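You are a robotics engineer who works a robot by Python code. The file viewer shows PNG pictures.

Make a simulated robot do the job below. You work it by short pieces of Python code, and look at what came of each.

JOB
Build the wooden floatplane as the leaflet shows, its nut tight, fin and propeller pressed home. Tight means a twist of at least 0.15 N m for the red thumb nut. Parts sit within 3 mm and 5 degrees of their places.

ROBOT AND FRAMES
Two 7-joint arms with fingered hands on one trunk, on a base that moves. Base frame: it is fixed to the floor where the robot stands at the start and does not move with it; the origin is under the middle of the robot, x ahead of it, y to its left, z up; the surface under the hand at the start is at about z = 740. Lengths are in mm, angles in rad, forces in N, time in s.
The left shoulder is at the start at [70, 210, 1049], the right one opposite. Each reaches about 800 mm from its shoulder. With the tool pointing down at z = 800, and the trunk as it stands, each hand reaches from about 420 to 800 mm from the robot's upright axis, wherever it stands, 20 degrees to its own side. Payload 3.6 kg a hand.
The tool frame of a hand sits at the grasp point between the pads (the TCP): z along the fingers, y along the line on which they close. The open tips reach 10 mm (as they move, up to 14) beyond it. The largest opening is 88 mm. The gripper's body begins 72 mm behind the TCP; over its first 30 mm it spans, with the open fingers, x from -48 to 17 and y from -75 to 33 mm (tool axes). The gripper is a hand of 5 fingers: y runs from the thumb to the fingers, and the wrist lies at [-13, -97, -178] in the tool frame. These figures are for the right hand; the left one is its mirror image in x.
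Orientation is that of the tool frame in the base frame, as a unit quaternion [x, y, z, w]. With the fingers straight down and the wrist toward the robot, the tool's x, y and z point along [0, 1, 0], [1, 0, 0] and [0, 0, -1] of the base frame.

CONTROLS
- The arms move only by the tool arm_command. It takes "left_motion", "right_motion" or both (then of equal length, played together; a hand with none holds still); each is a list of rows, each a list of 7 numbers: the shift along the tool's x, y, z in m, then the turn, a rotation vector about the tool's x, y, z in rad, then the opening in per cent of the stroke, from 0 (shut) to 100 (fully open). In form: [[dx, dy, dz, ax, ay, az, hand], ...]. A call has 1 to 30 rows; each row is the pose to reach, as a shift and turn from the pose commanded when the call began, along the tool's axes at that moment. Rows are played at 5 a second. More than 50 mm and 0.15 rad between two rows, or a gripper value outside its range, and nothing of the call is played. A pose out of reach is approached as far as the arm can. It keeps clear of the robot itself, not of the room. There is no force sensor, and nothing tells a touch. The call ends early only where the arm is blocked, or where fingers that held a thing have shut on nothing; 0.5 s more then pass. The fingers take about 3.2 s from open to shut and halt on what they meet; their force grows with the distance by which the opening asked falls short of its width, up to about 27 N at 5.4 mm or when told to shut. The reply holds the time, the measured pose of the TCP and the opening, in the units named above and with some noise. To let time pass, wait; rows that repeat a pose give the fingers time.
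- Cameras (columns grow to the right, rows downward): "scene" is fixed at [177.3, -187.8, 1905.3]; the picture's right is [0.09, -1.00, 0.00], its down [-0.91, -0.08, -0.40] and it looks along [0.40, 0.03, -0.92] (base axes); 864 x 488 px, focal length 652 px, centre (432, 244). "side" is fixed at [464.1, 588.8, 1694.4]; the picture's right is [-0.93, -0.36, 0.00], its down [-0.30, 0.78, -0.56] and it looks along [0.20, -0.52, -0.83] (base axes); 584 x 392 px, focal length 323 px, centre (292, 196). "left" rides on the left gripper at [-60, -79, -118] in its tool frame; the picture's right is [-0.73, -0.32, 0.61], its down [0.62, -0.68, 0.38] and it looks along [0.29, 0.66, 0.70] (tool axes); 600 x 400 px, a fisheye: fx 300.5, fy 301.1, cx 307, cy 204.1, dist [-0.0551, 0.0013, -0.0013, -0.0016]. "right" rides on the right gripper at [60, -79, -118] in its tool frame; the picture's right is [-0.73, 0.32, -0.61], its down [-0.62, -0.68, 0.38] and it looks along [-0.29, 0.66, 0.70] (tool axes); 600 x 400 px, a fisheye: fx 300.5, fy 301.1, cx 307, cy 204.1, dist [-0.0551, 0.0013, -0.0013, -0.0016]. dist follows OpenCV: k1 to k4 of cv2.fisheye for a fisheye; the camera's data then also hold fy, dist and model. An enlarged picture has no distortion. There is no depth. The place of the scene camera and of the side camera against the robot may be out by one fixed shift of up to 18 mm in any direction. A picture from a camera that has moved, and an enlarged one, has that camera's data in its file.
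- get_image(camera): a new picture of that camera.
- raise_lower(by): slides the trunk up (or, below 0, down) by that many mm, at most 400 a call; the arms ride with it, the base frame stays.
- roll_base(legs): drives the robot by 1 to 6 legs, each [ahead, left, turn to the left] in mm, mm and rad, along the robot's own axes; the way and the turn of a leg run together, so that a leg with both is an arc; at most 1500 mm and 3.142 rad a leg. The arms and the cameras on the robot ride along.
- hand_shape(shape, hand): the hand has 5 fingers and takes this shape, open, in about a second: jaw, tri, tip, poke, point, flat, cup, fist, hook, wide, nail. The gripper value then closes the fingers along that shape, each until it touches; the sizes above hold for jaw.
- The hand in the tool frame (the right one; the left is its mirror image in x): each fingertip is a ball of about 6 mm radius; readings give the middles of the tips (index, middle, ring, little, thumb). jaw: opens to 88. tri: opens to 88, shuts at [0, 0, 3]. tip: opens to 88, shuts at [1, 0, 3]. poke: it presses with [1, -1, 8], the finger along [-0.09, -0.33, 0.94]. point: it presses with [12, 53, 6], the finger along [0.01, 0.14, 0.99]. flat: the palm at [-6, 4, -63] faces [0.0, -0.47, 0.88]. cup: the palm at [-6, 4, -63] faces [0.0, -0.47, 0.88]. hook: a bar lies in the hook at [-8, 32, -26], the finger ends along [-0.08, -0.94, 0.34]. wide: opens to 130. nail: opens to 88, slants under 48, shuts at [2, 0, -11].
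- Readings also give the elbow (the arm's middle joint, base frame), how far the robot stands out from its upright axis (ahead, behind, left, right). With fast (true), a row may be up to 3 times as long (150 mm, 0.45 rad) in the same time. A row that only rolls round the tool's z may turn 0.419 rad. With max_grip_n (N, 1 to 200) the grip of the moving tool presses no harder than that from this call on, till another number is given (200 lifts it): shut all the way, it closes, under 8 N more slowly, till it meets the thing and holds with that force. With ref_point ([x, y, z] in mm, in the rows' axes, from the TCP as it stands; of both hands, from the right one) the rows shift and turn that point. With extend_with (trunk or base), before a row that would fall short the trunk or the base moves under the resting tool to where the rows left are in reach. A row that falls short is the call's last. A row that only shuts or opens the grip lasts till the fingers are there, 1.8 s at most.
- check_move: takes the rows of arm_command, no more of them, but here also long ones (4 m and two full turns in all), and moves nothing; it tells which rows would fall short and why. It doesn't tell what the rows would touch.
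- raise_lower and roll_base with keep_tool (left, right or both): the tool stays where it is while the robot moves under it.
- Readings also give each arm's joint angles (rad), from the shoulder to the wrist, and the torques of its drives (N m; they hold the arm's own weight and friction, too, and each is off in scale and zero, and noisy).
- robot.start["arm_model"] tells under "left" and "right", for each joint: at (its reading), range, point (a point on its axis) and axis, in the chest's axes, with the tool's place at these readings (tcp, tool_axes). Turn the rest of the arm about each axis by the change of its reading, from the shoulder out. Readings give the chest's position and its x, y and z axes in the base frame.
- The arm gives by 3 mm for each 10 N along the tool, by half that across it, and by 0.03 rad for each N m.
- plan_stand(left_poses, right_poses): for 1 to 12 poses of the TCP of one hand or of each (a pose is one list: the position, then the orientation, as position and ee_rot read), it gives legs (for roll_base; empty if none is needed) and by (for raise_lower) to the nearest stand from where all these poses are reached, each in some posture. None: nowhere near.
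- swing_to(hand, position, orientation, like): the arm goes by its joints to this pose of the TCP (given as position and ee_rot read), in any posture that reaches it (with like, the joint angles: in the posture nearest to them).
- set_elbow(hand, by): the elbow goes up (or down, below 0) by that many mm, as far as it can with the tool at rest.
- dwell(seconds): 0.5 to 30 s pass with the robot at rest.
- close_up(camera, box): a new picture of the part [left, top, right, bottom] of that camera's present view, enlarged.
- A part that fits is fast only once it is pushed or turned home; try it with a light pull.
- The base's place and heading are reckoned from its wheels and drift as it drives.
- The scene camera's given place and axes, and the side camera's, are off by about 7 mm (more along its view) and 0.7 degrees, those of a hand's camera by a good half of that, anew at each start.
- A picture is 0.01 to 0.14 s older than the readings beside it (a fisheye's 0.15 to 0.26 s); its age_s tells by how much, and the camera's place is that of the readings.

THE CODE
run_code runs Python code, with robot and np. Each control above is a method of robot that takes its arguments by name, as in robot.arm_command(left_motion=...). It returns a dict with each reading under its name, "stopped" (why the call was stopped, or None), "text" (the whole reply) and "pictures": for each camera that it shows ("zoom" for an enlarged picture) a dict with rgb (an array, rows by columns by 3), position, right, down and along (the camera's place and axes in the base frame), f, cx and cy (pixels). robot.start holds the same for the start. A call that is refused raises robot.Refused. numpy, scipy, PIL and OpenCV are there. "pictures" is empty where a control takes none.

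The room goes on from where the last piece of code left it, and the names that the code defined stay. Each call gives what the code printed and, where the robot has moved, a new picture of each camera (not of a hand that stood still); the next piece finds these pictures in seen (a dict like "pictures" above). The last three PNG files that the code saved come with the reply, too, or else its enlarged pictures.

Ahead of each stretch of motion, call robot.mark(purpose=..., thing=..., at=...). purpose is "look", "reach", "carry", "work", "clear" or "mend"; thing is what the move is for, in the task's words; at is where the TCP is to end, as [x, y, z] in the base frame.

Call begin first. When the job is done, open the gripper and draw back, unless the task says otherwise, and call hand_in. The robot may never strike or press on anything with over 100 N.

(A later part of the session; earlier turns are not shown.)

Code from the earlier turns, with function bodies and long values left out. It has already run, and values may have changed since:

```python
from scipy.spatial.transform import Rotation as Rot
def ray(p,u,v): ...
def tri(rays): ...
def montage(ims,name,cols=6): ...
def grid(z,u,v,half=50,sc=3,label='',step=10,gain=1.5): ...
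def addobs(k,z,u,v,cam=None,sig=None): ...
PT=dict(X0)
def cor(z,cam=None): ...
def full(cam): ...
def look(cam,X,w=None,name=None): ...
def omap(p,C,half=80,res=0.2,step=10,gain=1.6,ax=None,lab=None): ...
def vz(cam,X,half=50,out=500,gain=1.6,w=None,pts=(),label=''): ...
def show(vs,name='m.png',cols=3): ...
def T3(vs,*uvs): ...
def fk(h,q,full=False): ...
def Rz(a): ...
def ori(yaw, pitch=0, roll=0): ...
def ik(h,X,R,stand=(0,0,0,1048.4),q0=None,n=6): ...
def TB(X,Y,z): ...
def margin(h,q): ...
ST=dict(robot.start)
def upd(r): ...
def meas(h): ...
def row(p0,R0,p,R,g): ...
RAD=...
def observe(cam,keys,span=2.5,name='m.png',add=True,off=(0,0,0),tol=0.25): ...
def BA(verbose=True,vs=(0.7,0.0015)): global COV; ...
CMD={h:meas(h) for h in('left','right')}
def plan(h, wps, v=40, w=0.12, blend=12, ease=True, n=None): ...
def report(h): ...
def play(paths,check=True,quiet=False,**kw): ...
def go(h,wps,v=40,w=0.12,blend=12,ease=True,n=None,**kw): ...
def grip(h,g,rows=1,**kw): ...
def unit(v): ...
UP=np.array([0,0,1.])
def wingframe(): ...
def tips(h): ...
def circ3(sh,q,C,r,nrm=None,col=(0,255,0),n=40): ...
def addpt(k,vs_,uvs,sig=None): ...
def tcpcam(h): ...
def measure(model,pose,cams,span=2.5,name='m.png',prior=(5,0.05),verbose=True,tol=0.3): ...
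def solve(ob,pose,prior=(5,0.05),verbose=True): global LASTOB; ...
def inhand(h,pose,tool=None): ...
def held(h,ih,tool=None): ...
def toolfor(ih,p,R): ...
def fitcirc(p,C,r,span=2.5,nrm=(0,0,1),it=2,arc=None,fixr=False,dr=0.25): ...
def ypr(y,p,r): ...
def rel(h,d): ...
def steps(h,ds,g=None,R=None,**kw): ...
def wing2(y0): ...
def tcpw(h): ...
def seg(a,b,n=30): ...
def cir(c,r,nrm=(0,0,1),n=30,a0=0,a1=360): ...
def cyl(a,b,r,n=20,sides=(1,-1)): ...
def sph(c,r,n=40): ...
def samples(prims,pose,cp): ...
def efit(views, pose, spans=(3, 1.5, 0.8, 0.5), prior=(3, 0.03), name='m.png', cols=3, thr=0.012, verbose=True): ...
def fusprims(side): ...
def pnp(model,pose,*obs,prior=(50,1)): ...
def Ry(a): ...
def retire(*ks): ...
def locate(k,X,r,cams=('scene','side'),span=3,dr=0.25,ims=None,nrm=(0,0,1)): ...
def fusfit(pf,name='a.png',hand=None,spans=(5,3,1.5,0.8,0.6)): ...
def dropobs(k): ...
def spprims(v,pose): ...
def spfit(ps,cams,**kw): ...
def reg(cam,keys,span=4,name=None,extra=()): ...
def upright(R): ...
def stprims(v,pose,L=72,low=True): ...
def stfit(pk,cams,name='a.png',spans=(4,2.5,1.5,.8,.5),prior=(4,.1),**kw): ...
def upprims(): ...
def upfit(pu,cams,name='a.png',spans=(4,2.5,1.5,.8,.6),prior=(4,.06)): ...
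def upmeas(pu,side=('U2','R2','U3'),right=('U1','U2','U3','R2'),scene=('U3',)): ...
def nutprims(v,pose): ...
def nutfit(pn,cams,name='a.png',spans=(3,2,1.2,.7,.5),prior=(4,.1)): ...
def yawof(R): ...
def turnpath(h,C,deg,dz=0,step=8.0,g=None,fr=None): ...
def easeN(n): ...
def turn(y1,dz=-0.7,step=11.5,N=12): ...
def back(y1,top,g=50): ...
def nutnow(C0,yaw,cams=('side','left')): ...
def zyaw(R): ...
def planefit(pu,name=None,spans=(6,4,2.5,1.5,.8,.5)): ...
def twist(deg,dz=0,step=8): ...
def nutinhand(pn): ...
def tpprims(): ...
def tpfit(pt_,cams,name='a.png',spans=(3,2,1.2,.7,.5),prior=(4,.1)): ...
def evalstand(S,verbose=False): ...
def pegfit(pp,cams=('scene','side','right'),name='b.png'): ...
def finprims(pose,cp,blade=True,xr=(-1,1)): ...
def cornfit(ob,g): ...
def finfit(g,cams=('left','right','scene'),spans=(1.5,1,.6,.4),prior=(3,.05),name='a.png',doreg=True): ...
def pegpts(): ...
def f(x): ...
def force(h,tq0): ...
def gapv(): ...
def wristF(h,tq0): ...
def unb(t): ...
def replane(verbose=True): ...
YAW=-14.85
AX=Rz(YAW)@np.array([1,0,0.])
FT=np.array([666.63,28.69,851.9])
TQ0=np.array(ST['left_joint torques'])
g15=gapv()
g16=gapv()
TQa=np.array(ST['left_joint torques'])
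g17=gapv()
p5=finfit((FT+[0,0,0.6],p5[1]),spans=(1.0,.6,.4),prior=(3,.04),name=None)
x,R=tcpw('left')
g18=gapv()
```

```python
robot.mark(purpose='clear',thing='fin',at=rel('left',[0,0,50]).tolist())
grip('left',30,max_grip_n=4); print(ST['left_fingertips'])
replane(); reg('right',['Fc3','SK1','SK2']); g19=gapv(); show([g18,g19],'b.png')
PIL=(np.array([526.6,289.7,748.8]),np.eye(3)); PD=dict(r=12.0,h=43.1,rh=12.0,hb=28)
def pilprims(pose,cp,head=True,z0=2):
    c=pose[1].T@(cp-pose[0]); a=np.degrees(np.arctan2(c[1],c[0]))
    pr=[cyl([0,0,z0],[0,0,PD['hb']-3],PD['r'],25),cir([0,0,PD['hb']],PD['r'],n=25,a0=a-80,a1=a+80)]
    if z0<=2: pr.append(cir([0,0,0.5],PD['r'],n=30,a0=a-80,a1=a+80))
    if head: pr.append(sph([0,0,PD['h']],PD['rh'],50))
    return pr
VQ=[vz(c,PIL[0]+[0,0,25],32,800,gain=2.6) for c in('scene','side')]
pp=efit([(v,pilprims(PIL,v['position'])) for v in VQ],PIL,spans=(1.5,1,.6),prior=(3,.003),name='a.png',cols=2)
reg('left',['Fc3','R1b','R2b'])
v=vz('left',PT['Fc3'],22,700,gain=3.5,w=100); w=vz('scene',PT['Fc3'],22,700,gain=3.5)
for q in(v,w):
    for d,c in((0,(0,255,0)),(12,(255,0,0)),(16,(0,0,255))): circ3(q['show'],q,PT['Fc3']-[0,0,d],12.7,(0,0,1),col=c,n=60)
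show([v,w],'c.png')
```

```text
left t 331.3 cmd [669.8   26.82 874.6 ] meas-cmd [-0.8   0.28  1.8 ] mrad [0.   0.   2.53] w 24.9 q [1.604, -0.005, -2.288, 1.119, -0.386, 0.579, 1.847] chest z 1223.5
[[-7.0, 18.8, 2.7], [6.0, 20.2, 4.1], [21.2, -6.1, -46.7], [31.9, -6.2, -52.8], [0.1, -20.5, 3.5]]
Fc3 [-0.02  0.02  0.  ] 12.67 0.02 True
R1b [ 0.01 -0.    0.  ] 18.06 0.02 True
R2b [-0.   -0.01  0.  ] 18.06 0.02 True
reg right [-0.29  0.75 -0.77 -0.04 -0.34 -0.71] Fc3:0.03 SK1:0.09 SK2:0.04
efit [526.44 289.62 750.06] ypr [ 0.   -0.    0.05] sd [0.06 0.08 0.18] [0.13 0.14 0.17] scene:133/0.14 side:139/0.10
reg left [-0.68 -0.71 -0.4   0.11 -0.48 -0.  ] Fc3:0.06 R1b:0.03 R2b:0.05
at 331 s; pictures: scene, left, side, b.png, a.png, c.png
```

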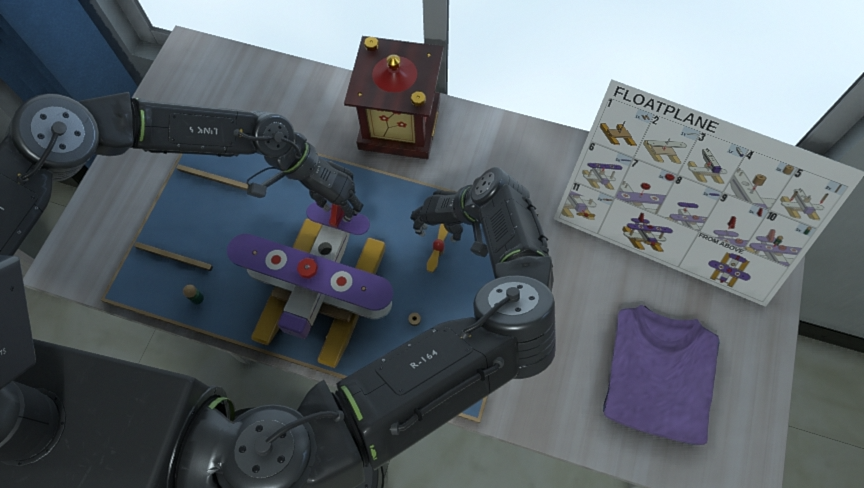

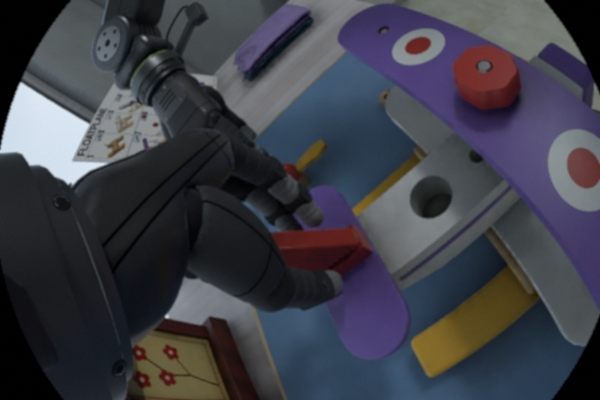

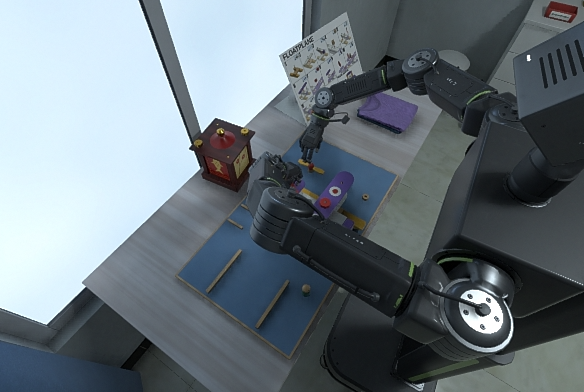

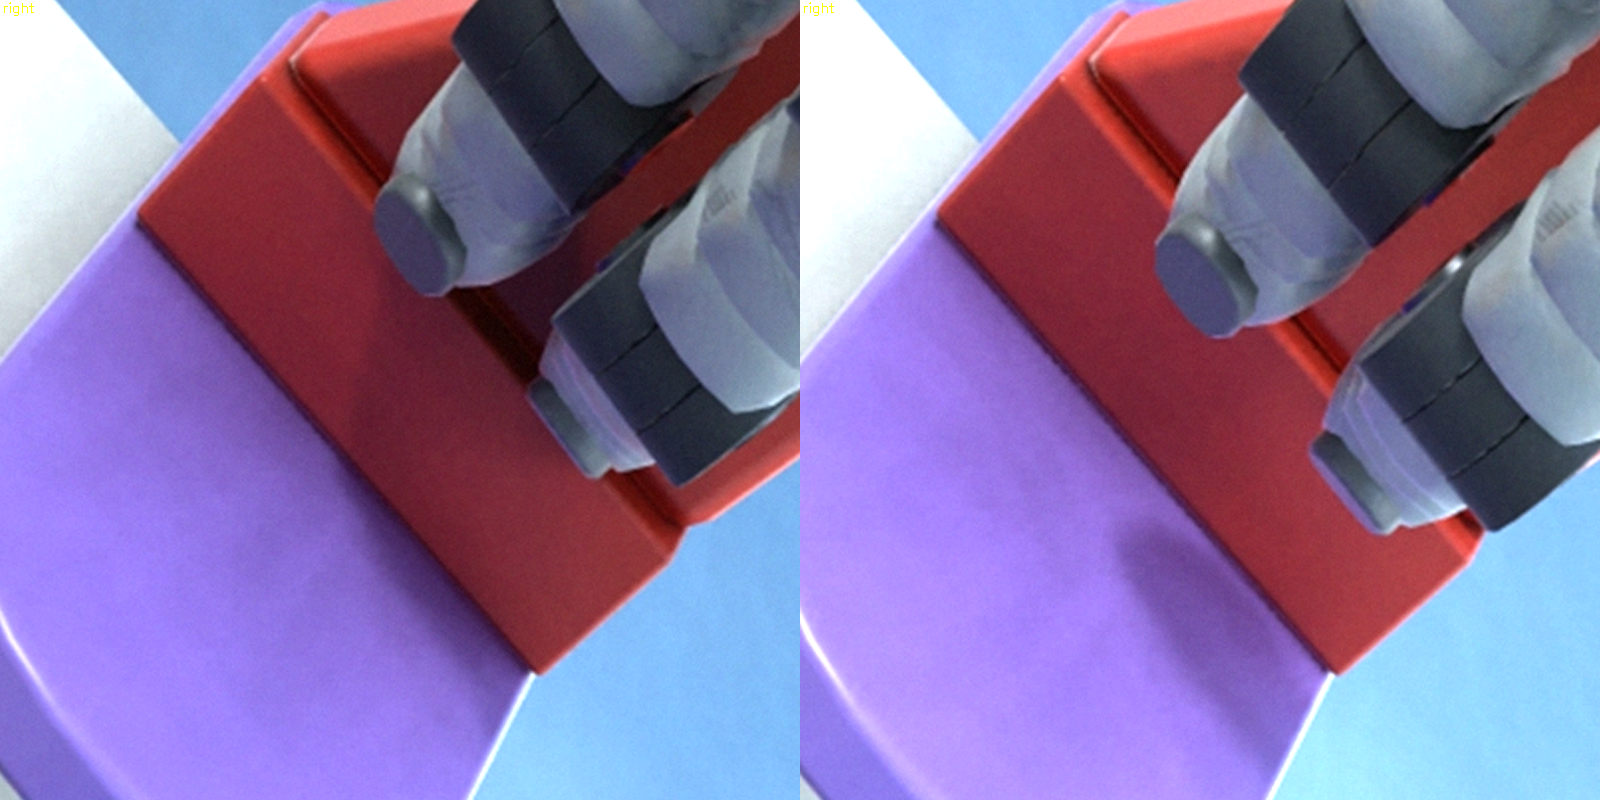

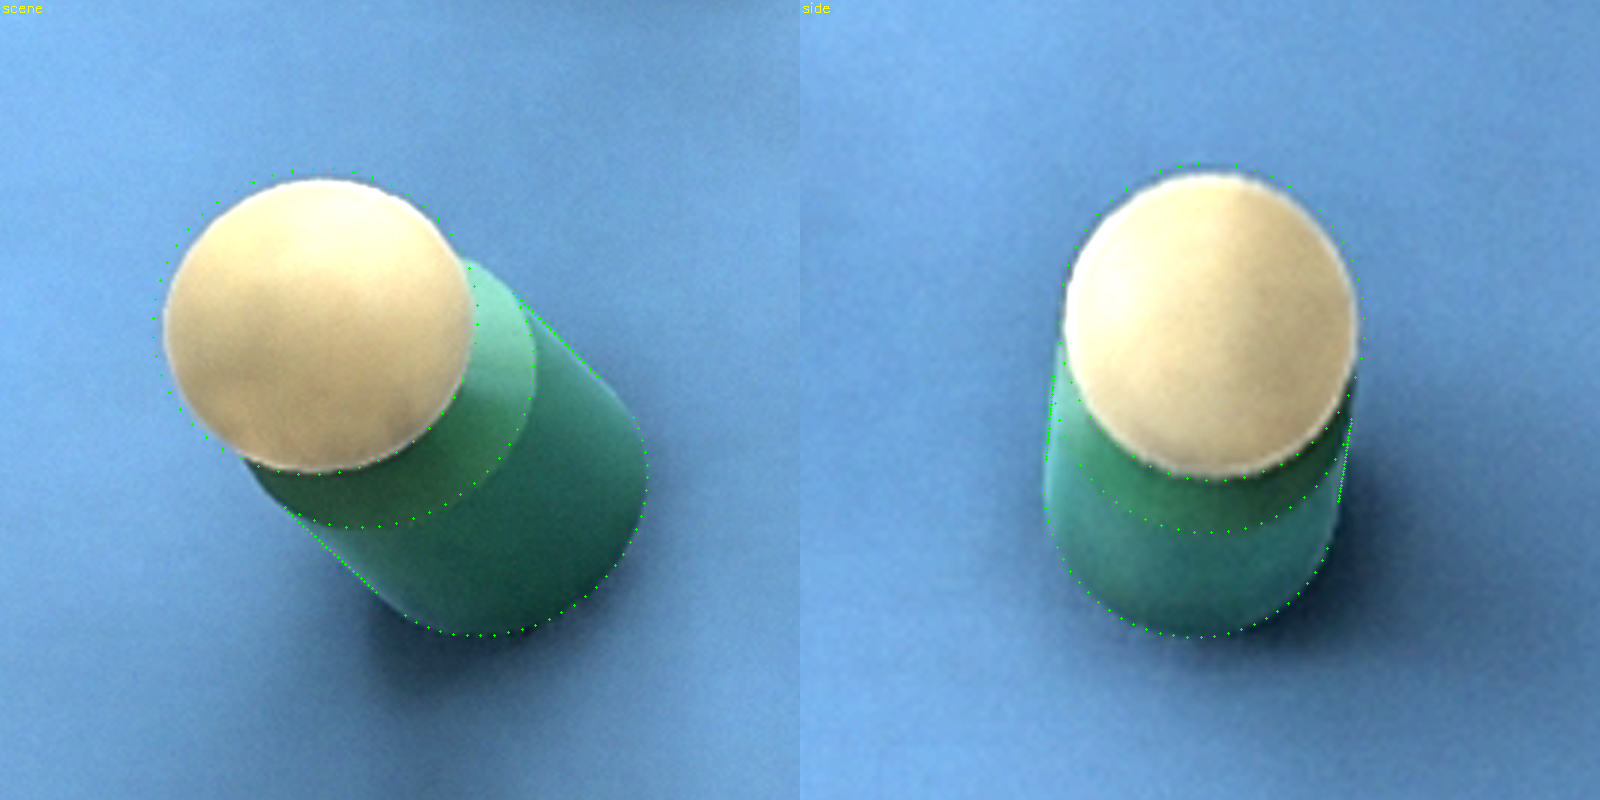

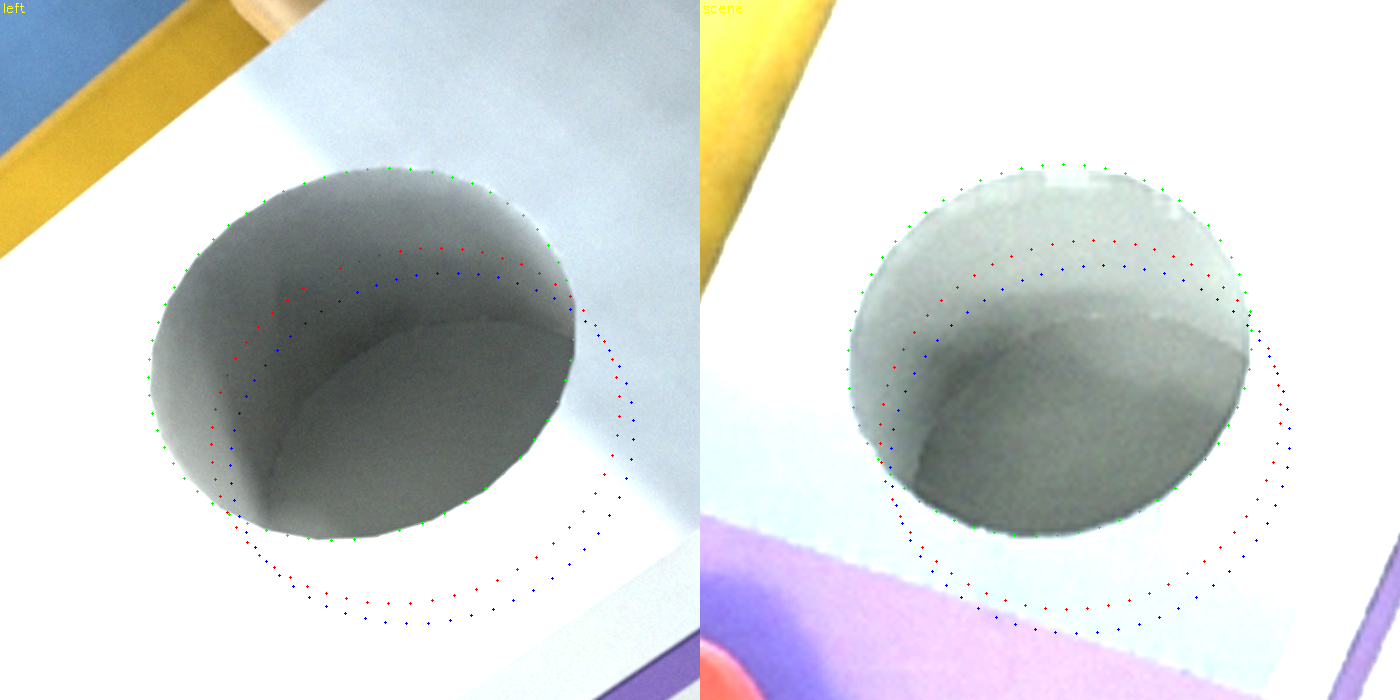

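```python
PD=dict(r=12.0,h=43.0,rh=11.5,hb=29.0); PIL=(np.array([526.5,289.65,749.0]),np.eye(3))
RP=ori(-80); GP=PIL[0]+[0,0,43+2.5]-0.7*RP[:,1]-np.array([-1.6,1.4,0])
robot.mark(purpose='reach',thing='pilot',at=GP.tolist())
pl=plan('left',[(rel('left',[0,0,58]),CMD['left'][1],34),((570,240,925),ori(-86),48),(GP+[0,0,60],RP,48),(GP,RP,42)],v=34,blend=12)
print(len(pl)); print(np.array([p[0] for p in pl]))
play({'left':pl},max_grip_n=10)
x,R=tcpw('left')
V=[vz('left',PIL[0]+[0,0,30],36,600,gain=2.8,w=170,pts=[PIL[0]+[0,0,43]]),vz('scene',PIL[0]+[0,0,30],36,600,gain=2.8,pts=x+np.array(ST['left_fingertips'])[[0,1,4]]@R.T)]; show(V,'a.png')
```

```text
15
[[669.8   26.82 888.  ]
 [669.65  27.15 914.43]
 [662.91  41.54 931.54]
 [648.94  71.39 931.01]
 [634.73 101.72 929.93]
 [620.53 132.06 928.85]
 [606.33 162.39 927.77]
 [592.13 192.73 926.69]
 [577.92 222.94 925.39]
 [563.48 247.33 913.63]
 [548.75 264.75 889.35]
 [534.35 281.52 864.43]
 [528.09 288.81 834.65]
 [527.98 288.94 807.91]
 [527.98 288.94 794.5 ]]
left t 337.4 cmd [527.98 288.94 794.5 ] meas-cmd [-1.58 -1.14 -1.2 ] mrad [-4.16  1.64 -0.28] w 36.4 q [0.098, 0.902, -0.733, 2.079, -2.119, 0.894, 2.602] chest z 1224.4
left unregistered true-cmd [-1.96 -0.09 -1.4 ] [-2.83  1.29 -0.48]
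at 337 s; pictures: scene, left, side, a.png
```

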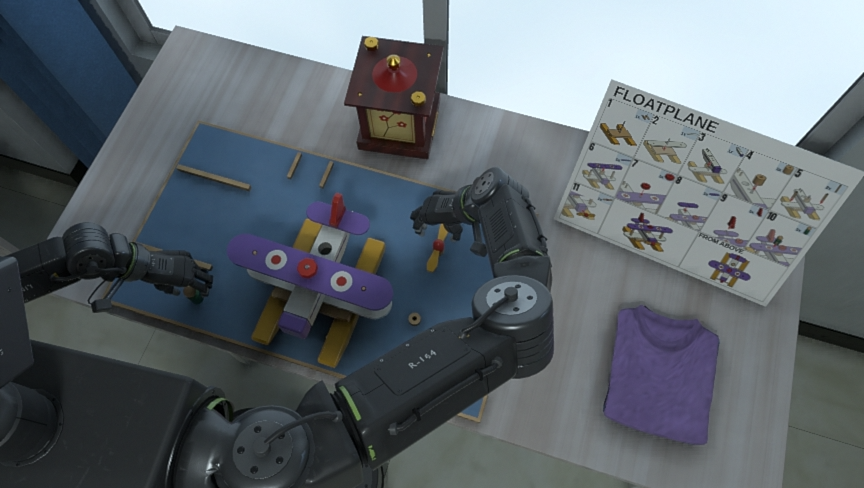

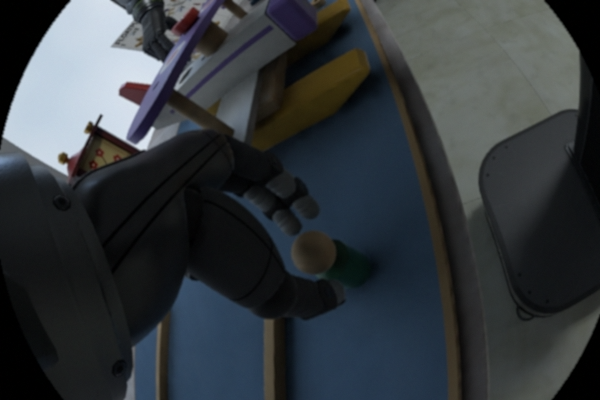

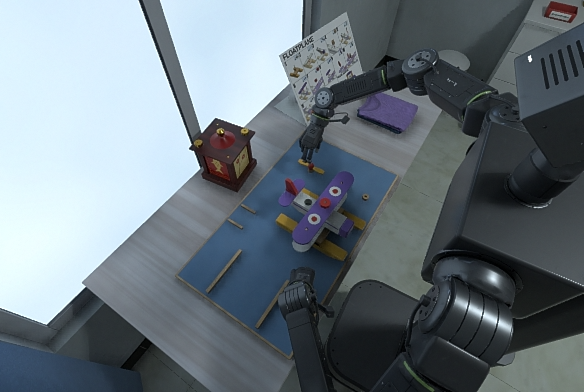

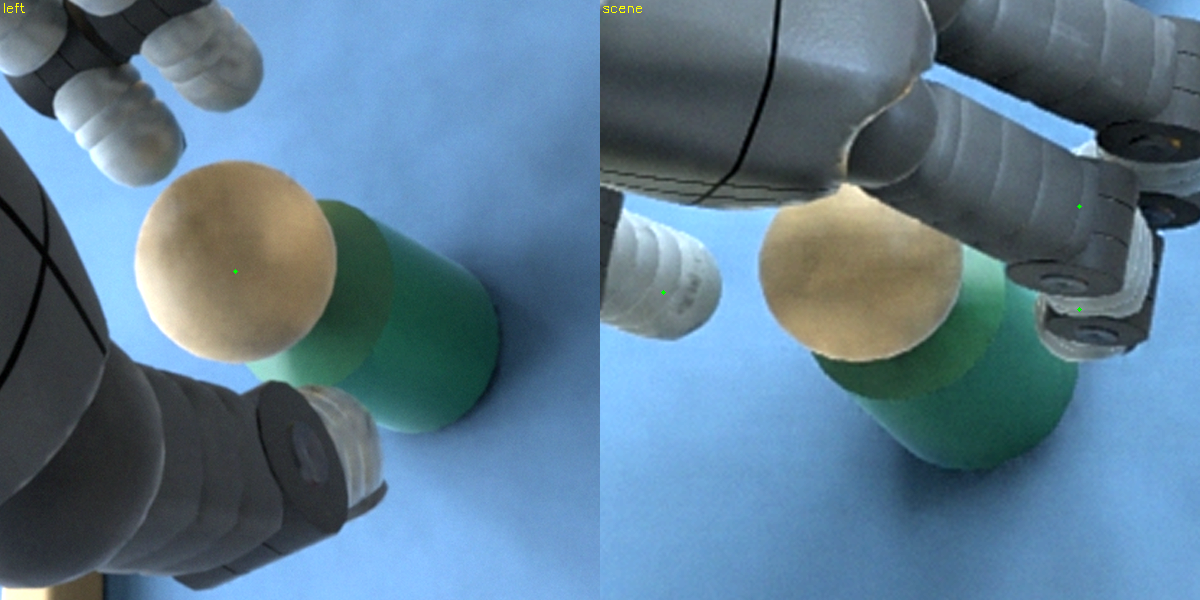

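```python
v=V[0]; o,d=ray(v,236,261); Hc=o+d*np.dot(PIL[0]+[0,0,43]-o,d); ht=R.T@(Hc-x); print('head in tool',ht,ST['left_fingertips'])
err=R@(ht-[0,0.7,2.5]); print(err)
play({'left':[(rel('left',err),RP,34),(rel('left',err),RP,0)]},max_grip_n=6); print(ST['left_fingertips'])
V=[vz('left',PIL[0]+[0,0,30],36,600,gain=2.8,w=170,pts=[PIL[0]+[0,0,43]]),vz('scene',PIL[0]+[0,0,30],36,600,gain=2.8,pts=[PIL[0]+[0,0,43]])]; show(V,'a.png')
```

```text
head in tool [-0.1   0.17  0.83] [[-6.8, 24.7, 3.1], [6.5, 23.9, 3.7], [21.3, -6.4, -46.2], [29.8, -7.7, -51.9], [-0.2, -24.6, 2.5]]
[-0.18  0.51  1.67]
left t 339.3 cmd [527.79 289.45 796.17] meas-cmd [-1.39 -0.25 -0.57] mrad [-4.16  1.64 -0.28] w 15.8 q [0.096, 0.911, -0.73, 2.087, -2.114, 0.895, 2.606] chest z 1224.4
[[-7.0, 13.4, 3.3], [6.7, 13.2, 4.1], [21.0, -5.9, -50.0], [30.1, -7.1, -55.8], [0.2, -18.3, 2.9]]
at 339 s; pictures: scene, left, side, a.png
```

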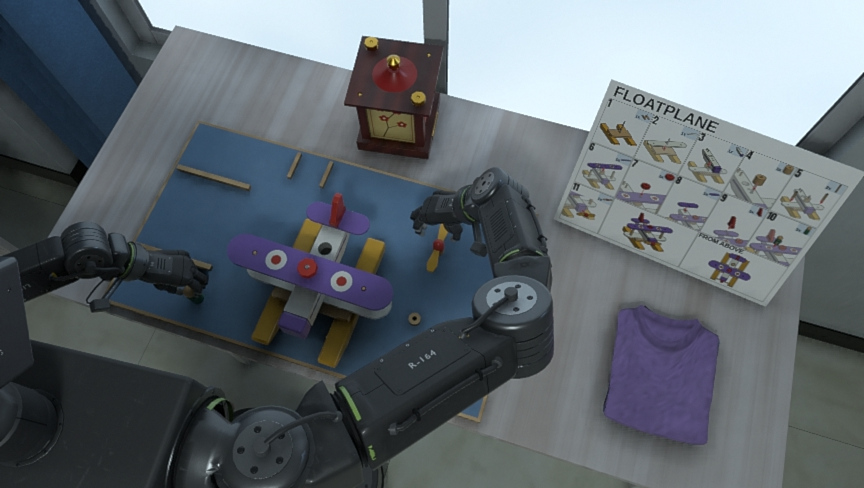

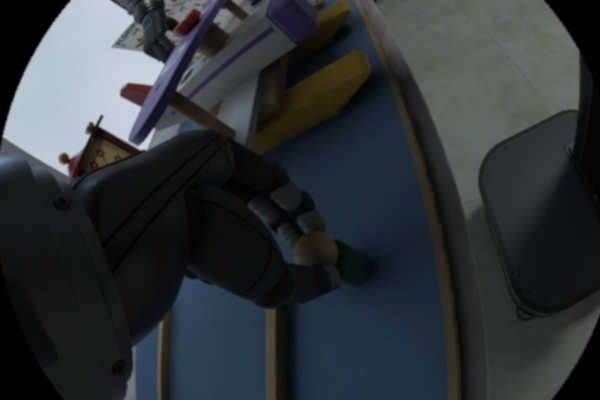

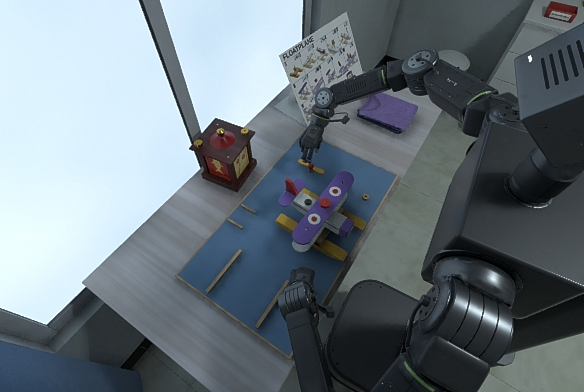

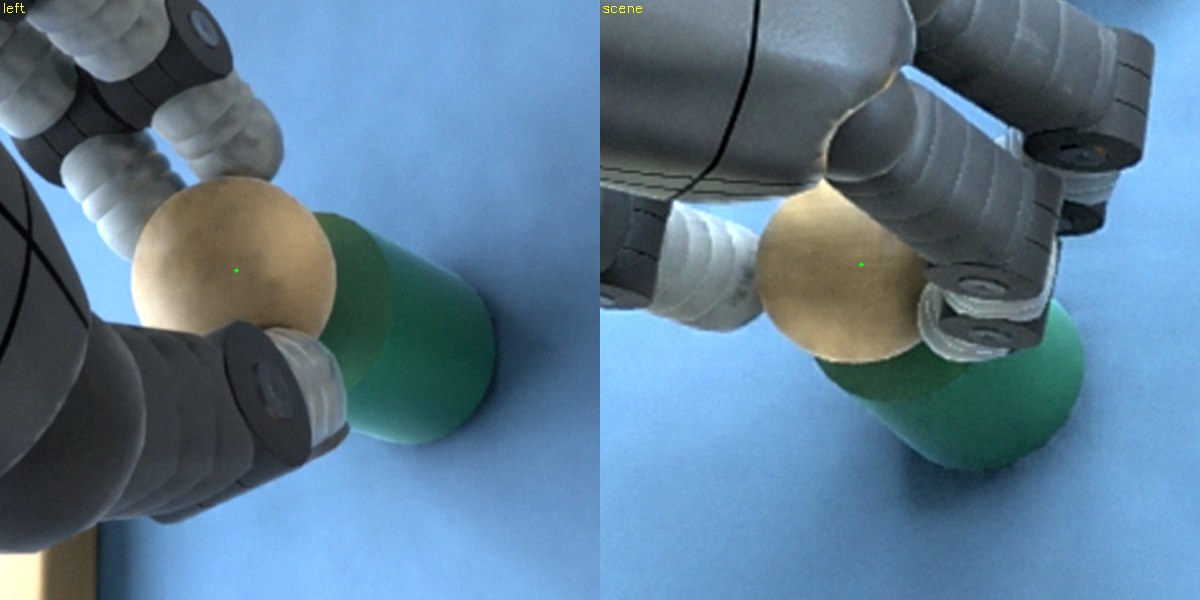

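```python
for k in('Fc3','R1b','R2b'):
    X,_=locate(k,PT[k],RAD[k]); PT[k]=np.r_[X[:2],(X[2]+PT[k][2])/2]
IHP=inhand('left',(PIL[0]+[-0.3,0,0],np.eye(3)))
pt,Rt=toolfor(IHP,PT['Fc3']+[-0.4,-0.6,4],Rz(-18))
robot.mark(purpose='carry',thing='pilot',at=(pt-[0,0,28]).tolist())
pl=plan('left',[(rel('left',[0,0,60]),RP,0),((548,238,952),ori(-86),0),(pt+[-3,10,58],Rt,0),(pt,Rt,0)],v=34,blend=14)
print(np.array([np.r_[(p[0][:2]-[550.3,58.5])@Rz(YAW)[:2,:2],p[0][2]-47] for p in pl]))
play({'left':pl}); print(ST['left_fingertips'])
def pilfit(g,spans=(3,2,1.2,.7,.4),name='a.png',z0=2):
    reg('right',['Fc3','SK1','SK2']); reg('left',['R1b','R2b'])
    V=[vz(c,g[0]+[0,0,18],36,600,gain=2.6,w={'left':170,'right':100}.get(c)) for c in('left','right','scene')]
    for v in V: circ3(v['show'],v,PT['Fc3'],12.7,(0,0,1),col=(255,0,0),n=60)
    p=efit([(v,pilprims(g,v['position'],z0=z0)) for v in V],g,spans=spans,prior=(3,.05),name=name); print('rel',p[0]-PT['Fc3'],'axis',p[1][:,2]); return p
pp=pilfit(held('left',IHP))
```

```text
Fc3 [606.67  44.95 846.08] [0.04 0.04]
R1b [535.3   0.5 882.1] [0. 0.]
R2b [565.14 116.79 882.12] [0.02 0.02]
[[-80.94 217.46 761.78]
 [-80.84 217.33 786.96]
 [-77.55 212.84 817.  ]
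 [-68.85 201.   844.59]
 [-59.53 188.3  871.89]
 [-49.53 174.33 896.77]
 [-35.03 151.75 905.24]
 [-18.4  125.1  905.96]
 [ -1.72  98.35 906.49]
 [ 14.96  71.61 907.03]
 [ 31.64  44.86 907.56]
 [ 47.52  19.41 906.23]
 [ 55.62   6.37 887.1 ]
 [ 58.14   2.28 862.68]
 [ 59.31   0.37 850.27]]
left t 342.9 cmd [607.72  43.66 897.27] meas-cmd [-2.92  0.84  0.63] mrad [ 0.14  1.99 -0.42] w 15.6 q [0.937, 0.264, -1.213, 1.576, -1.911, 1.122, 2.683] chest z 1223.9
[[-7.8, 12.4, 3.5], [6.5, 11.9, 2.8], [21.5, -4.0, -54.0], [31.3, -5.0, -59.0], [0.2, -15.5, 2.3]]
reg right [-0.09  0.21 -0.83 -0.3  -0.47  0.89] Fc3:0.02 SK1:0.04 SK2:0.02
reg left [-1.41 -0.26 -1.28  1.15 -0.94  0.01] R1b:0.06 R2b:0.05
efit [604.53  44.22 849.2 ] ypr [-19.46   0.22  -0.9 ] sd [0.07 0.11 0.07] [0.19 0.16 2.54] left:121/0.11 right:100/0.18 scene:116/0.13
rel [-2.14 -0.73  3.1 ] axis [0.01 0.01 1.  ]
at 343 s; pictures: scene, left, side, a.png
```

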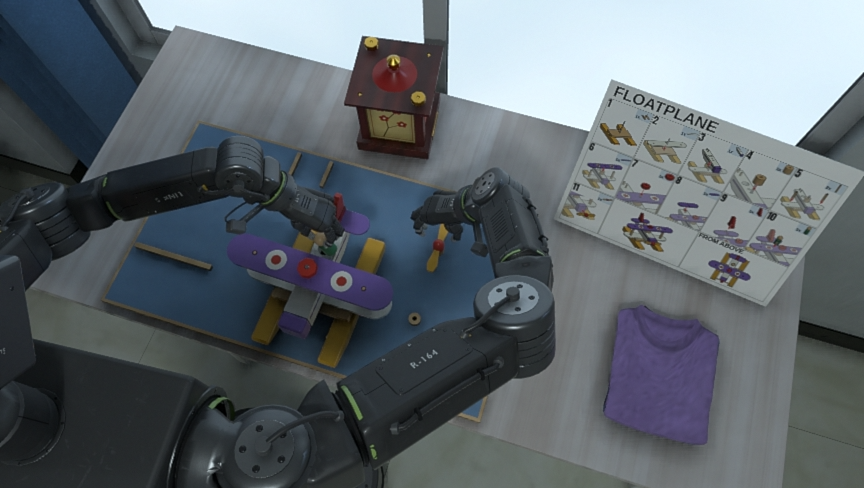

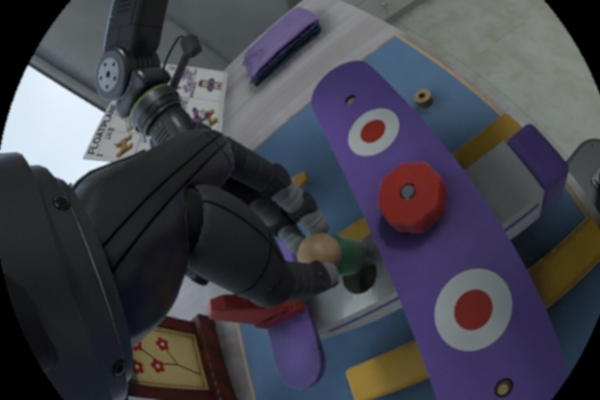

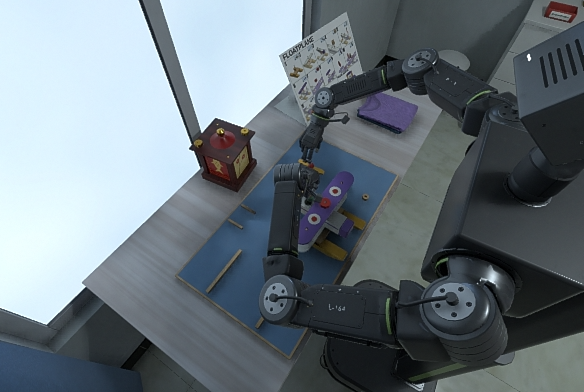

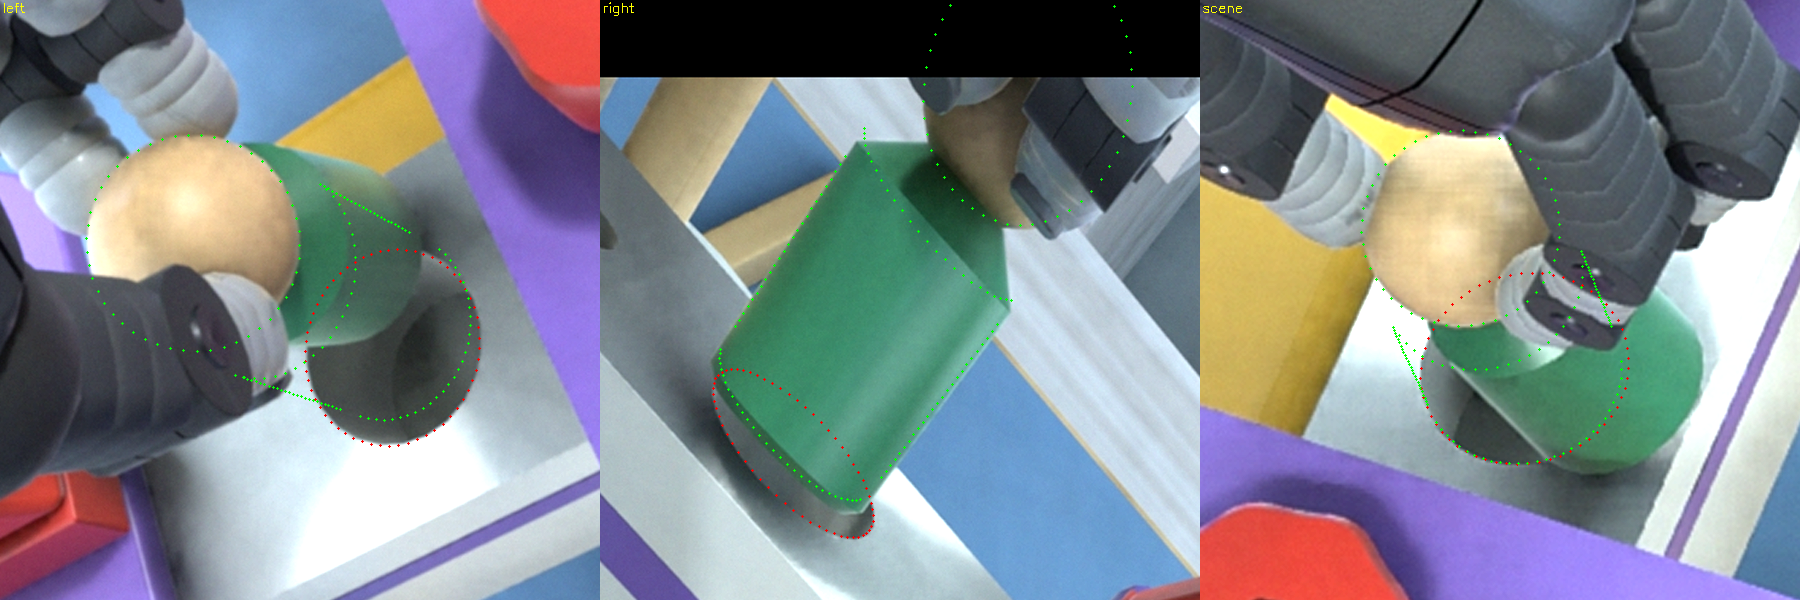

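```python
Hc=pp[0]+43*pp[1][:,2]; Rg=Rot.from_rotvec(-np.radians(14)*AX).as_matrix(); g=(Hc-43*Rg[:,2],Rg); print(g[0]-PT['Fc3'])
pp=pilfit(g); x,R=tcpw('left'); print('head in tool',R.T@(pp[0]+43*pp[1][:,2]-x),'axis',R.T@pp[1][:,2])
```

```text
[ -4.42 -10.2    4.37]
reg right [-0.13  0.2  -0.85 -0.28 -0.33  0.87] Fc3:0.02 SK1:0.05 SK2:0.02
reg left [-1.41 -0.25 -1.3   1.14 -0.95 -0.  ] R1b:0.06 R2b:0.05
efit [603.09  32.69 851.46] ypr [ -3.14   1.32 -16.84] sd [0.1  0.09 0.06] [0.2  0.68 2.24] left:143/0.10 right:94/0.21 scene:131/0.09
rel [ -3.58 -12.25   5.36] axis [0.04 0.29 0.96]
left registered true-cmd [-2.59  1.16  0.59] [-1.37  4.39  0.05]
head in tool [-0.42 -0.21  5.26] axis [-0.01 -0.29 -0.96]
at 343 s; pictures: a.png
```

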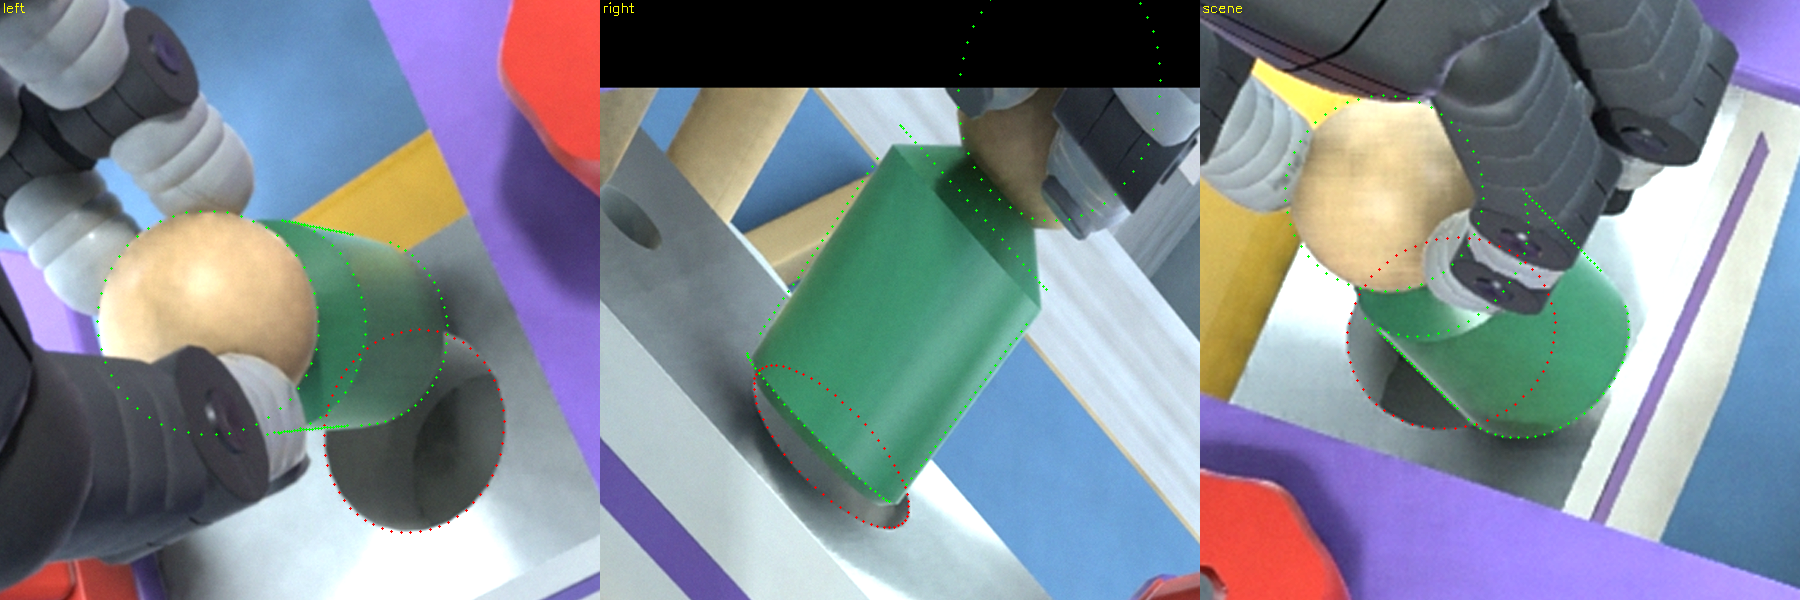

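```python
g=(pp[0]+[0.3,-0.3,-1.6],pp[1])
pp=pilfit(g,spans=(1.2,.8,.5,.4)); x,R=tcpw('left'); print('head in tool',R.T@(pp[0]+43*pp[1][:,2]-x),'axis',R.T@pp[1][:,2])
```

```text
reg right [-0.13  0.21 -0.84 -0.36 -0.39  0.95] Fc3:0.02 SK1:0.05 SK2:0.02
reg left [-1.41 -0.25 -1.31  1.14 -0.95 -0.01] R1b:0.06 R2b:0.05
efit [603.39  33.11 850.28] ypr [-19.4   -3.21 -15.11] sd [0.07 0.1  0.07] [0.18 0.61 1.99] left:130/0.12 right:117/0.12 scene:134/0.10
rel [ -3.28 -11.84   4.18] axis [0.04 0.26 0.96]
left registered true-cmd [-2.59  1.17  0.59] [-1.37  4.39  0.05]
head in tool [-0.13  0.39  6.14] axis [-0.01 -0.26 -0.96]
at 343 s; pictures: a.png
```

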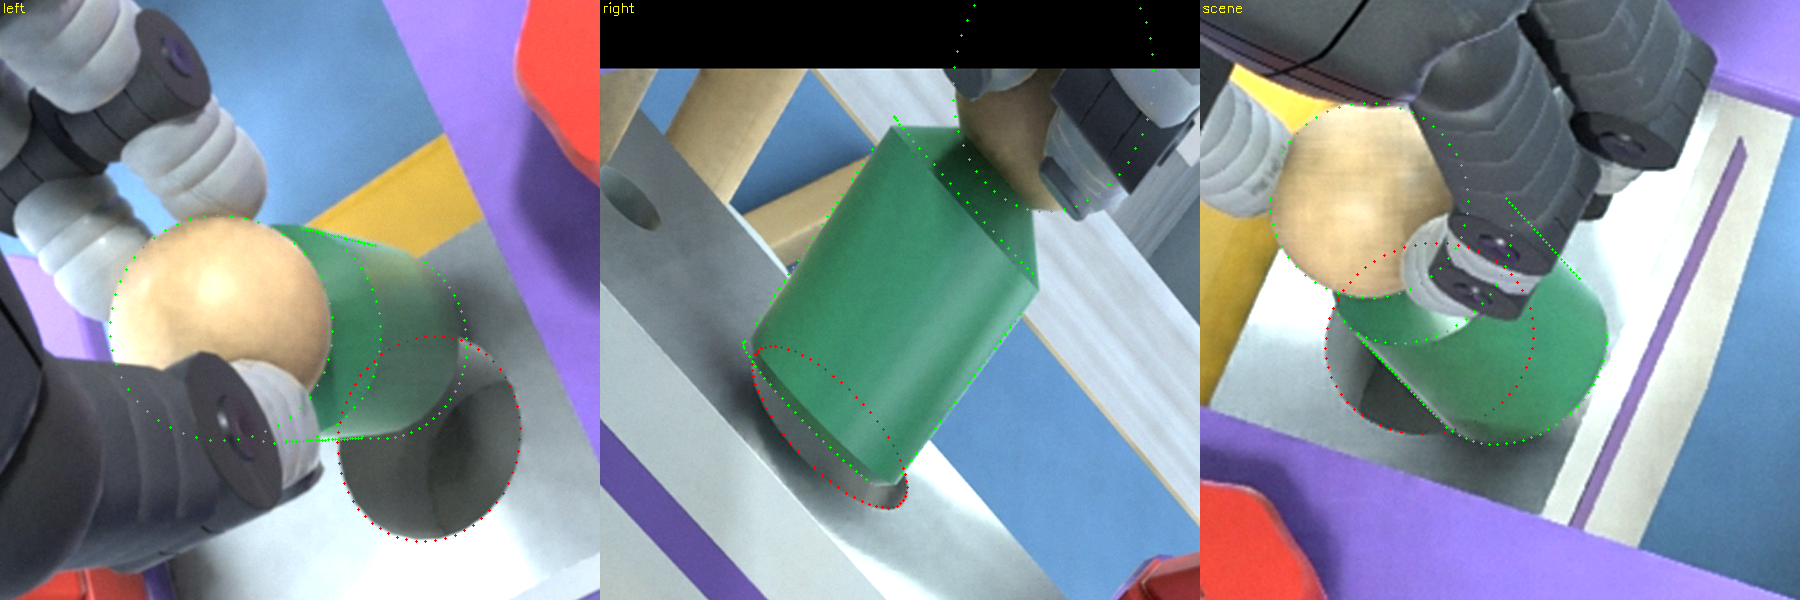

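```python
def pilprims(pose,cp,head=True,z0=3):
    c=pose[1].T@(cp-pose[0]); a=np.degrees(np.arctan2(c[1],c[0]))
    pr=[cyl([0,0,z0],[0,0,PD['hb']-2],PD['r'],25),cir([0,0,PD['hb']],PD['r'],n=25,a0=a-80,a1=a+80)]
    if z0<=3: pr.append(cir([0,0,1.5],PD['r'],n=30,a0=a-80,a1=a+80))
    if head: pr.append(sph([0,0,PD['h']],PD['rh'],50))
    return pr
PD['r']=11.9; pp=pilfit(pp,spans=(1.2,.8,.5,.4),name=None); IHP=inhand('left',pp)
ax=pp[1][:,2]; rv=unit(np.cross(ax,UP))*np.arccos(ax[2]); W=[]
for t in(0.33,0.66,1): W.append(toolfor(IHP,pp[0]*(1-t)+t*(PT['Fc3']+[0,0,2.5])+[0,0,8*t*(1-t)],Rot.from_rotvec(rv*t).as_matrix()@pp[1])+(0,))
go('left',W,v=10,w=0.08,blend=1); print(ST['left_fingertips'])
pp=pilfit(held('left',IHP)); x,R=tcpw('left'); print('head in tool',R.T@(pp[0]+43*pp[1][:,2]-x),'axis',R.T@pp[1][:,2])
```

```text
reg right [-0.14  0.2  -0.86 -0.1  -0.18  0.7 ] Fc3:0.02 SK1:0.06 SK2:0.03
reg left [-1.4  -0.26 -1.25  1.17 -0.92  0.05] R1b:0.06 R2b:0.05
efit [603.35  32.56 850.61] ypr [-24.14  -4.85 -15.67] sd [0.09 0.11 0.05] [0.19 0.78 2.66] left:141/0.11 right:122/0.10 scene:129/0.24
rel [ -3.32 -12.39   4.51] axis [0.04 0.28 0.96]
left t 344.9 cmd [609.29  42.52 896.63] meas-cmd [-1.49 -0.02  0.97] mrad [-0.3   0.97 -1.85] w 16.6 q [1.14, 0.136, -1.421, 1.452, -1.897, 1.255, 2.833] chest z 1224.6
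[[-7.8, 12.4, 3.5], [6.5, 11.9, 2.8], [21.5, -4.0, -54.0], [29.5, -5.9, -58.1], [0.2, -15.5, 2.3]]
reg right [-0.15 -0.02 -0.67 -0.09 -0.68  0.96] Fc3:0.01 SK1:0.04 SK2:0.03
reg left [-0.27 -0.69 -0.88  0.92 -0.06 -0.19] R1b:0.04 R2b:0.02
efit [606.39  44.05 847.92] ypr [-25.13   0.76  -0.83] sd [0.07 0.07 0.06] [0.16 0.18 2.03] left:138/0.10 right:123/0.11 scene:128/0.12
rel [-0.28 -0.9   1.82] axis [0.02 0.01 1.  ]
left registered true-cmd [-2.15  1.    0.29] [-1.62 -0.36  0.34]
head in tool [-0.07  0.88  6.01] axis [ 0.01 -0.29 -0.96]
at 345 s; pictures: scene, left, side, a.png
```

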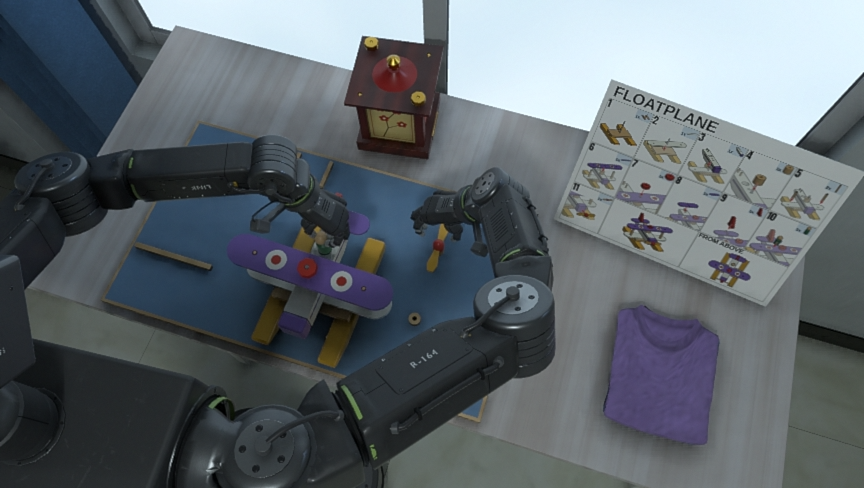

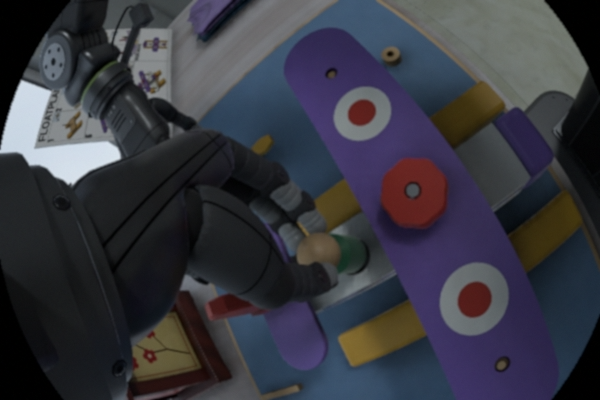

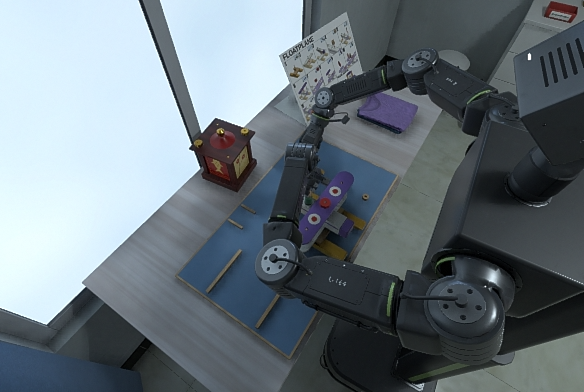

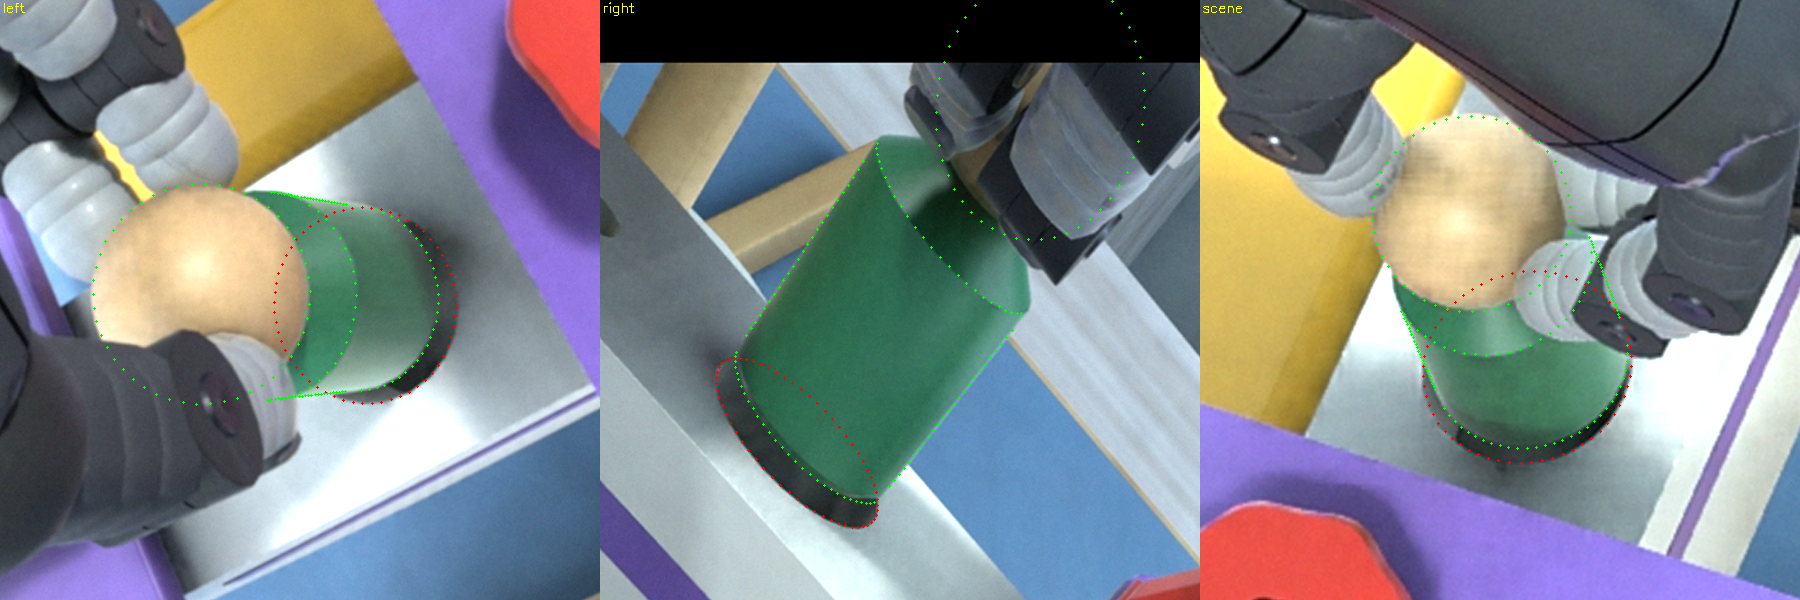

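```python
d=np.array([0.2,1.0,0])
steps('left',[d+[0,0,-0.8],d+[0,0,-3],d+[0,0,-6]]); print(ST['left_fingertips'])
pp=pilfit((pp[0]+d+[0,0,-6],pp[1]),z0=9); x,R=tcpw('left'); print('head in tool',R.T@(pp[0]+43*pp[1][:,2]-x),'axis',R.T@pp[1][:,2])
```

```text
left t 345.9 cmd [609.49  43.52 890.63] meas-cmd [-2.59 -0.92  0.47] mrad [-0.3   0.97 -1.85] w 16.6 q [1.189, 0.145, -1.503, 1.45, -1.845, 1.189, 2.847] chest z 1224.3
[[-7.8, 12.4, 3.5], [6.5, 11.9, 2.8], [21.5, -4.0, -54.0], [29.5, -5.9, -58.1], [0.2, -15.5, 2.3]]
reg right [-0.29 -0.03 -0.76  0.29 -0.23  0.51] Fc3:0.02 SK1:0.07 SK2:0.04
reg left [-0.91 -0.02 -1.22 -0.33 -0.83 -1.33] R1b:0.07 R2b:0.06
efit [606.4   44.83 842.14] ypr [-22.91   0.61  -1.35] sd [0.13 0.16 0.08] [0.29 0.24 2.14] left:99/0.10 right:112/0.12 scene:104/0.10
rel [-0.27 -0.12 -3.96] axis [0.02 0.02 1.  ]
left registered true-cmd [-2.21  1.03  1.07] [-1.26 -2.39 -0.8 ]
head in tool [-0.2   0.88  6.6 ] axis [ 0.02 -0.3  -0.95]
at 346 s; pictures: scene, left, side, a.png
```

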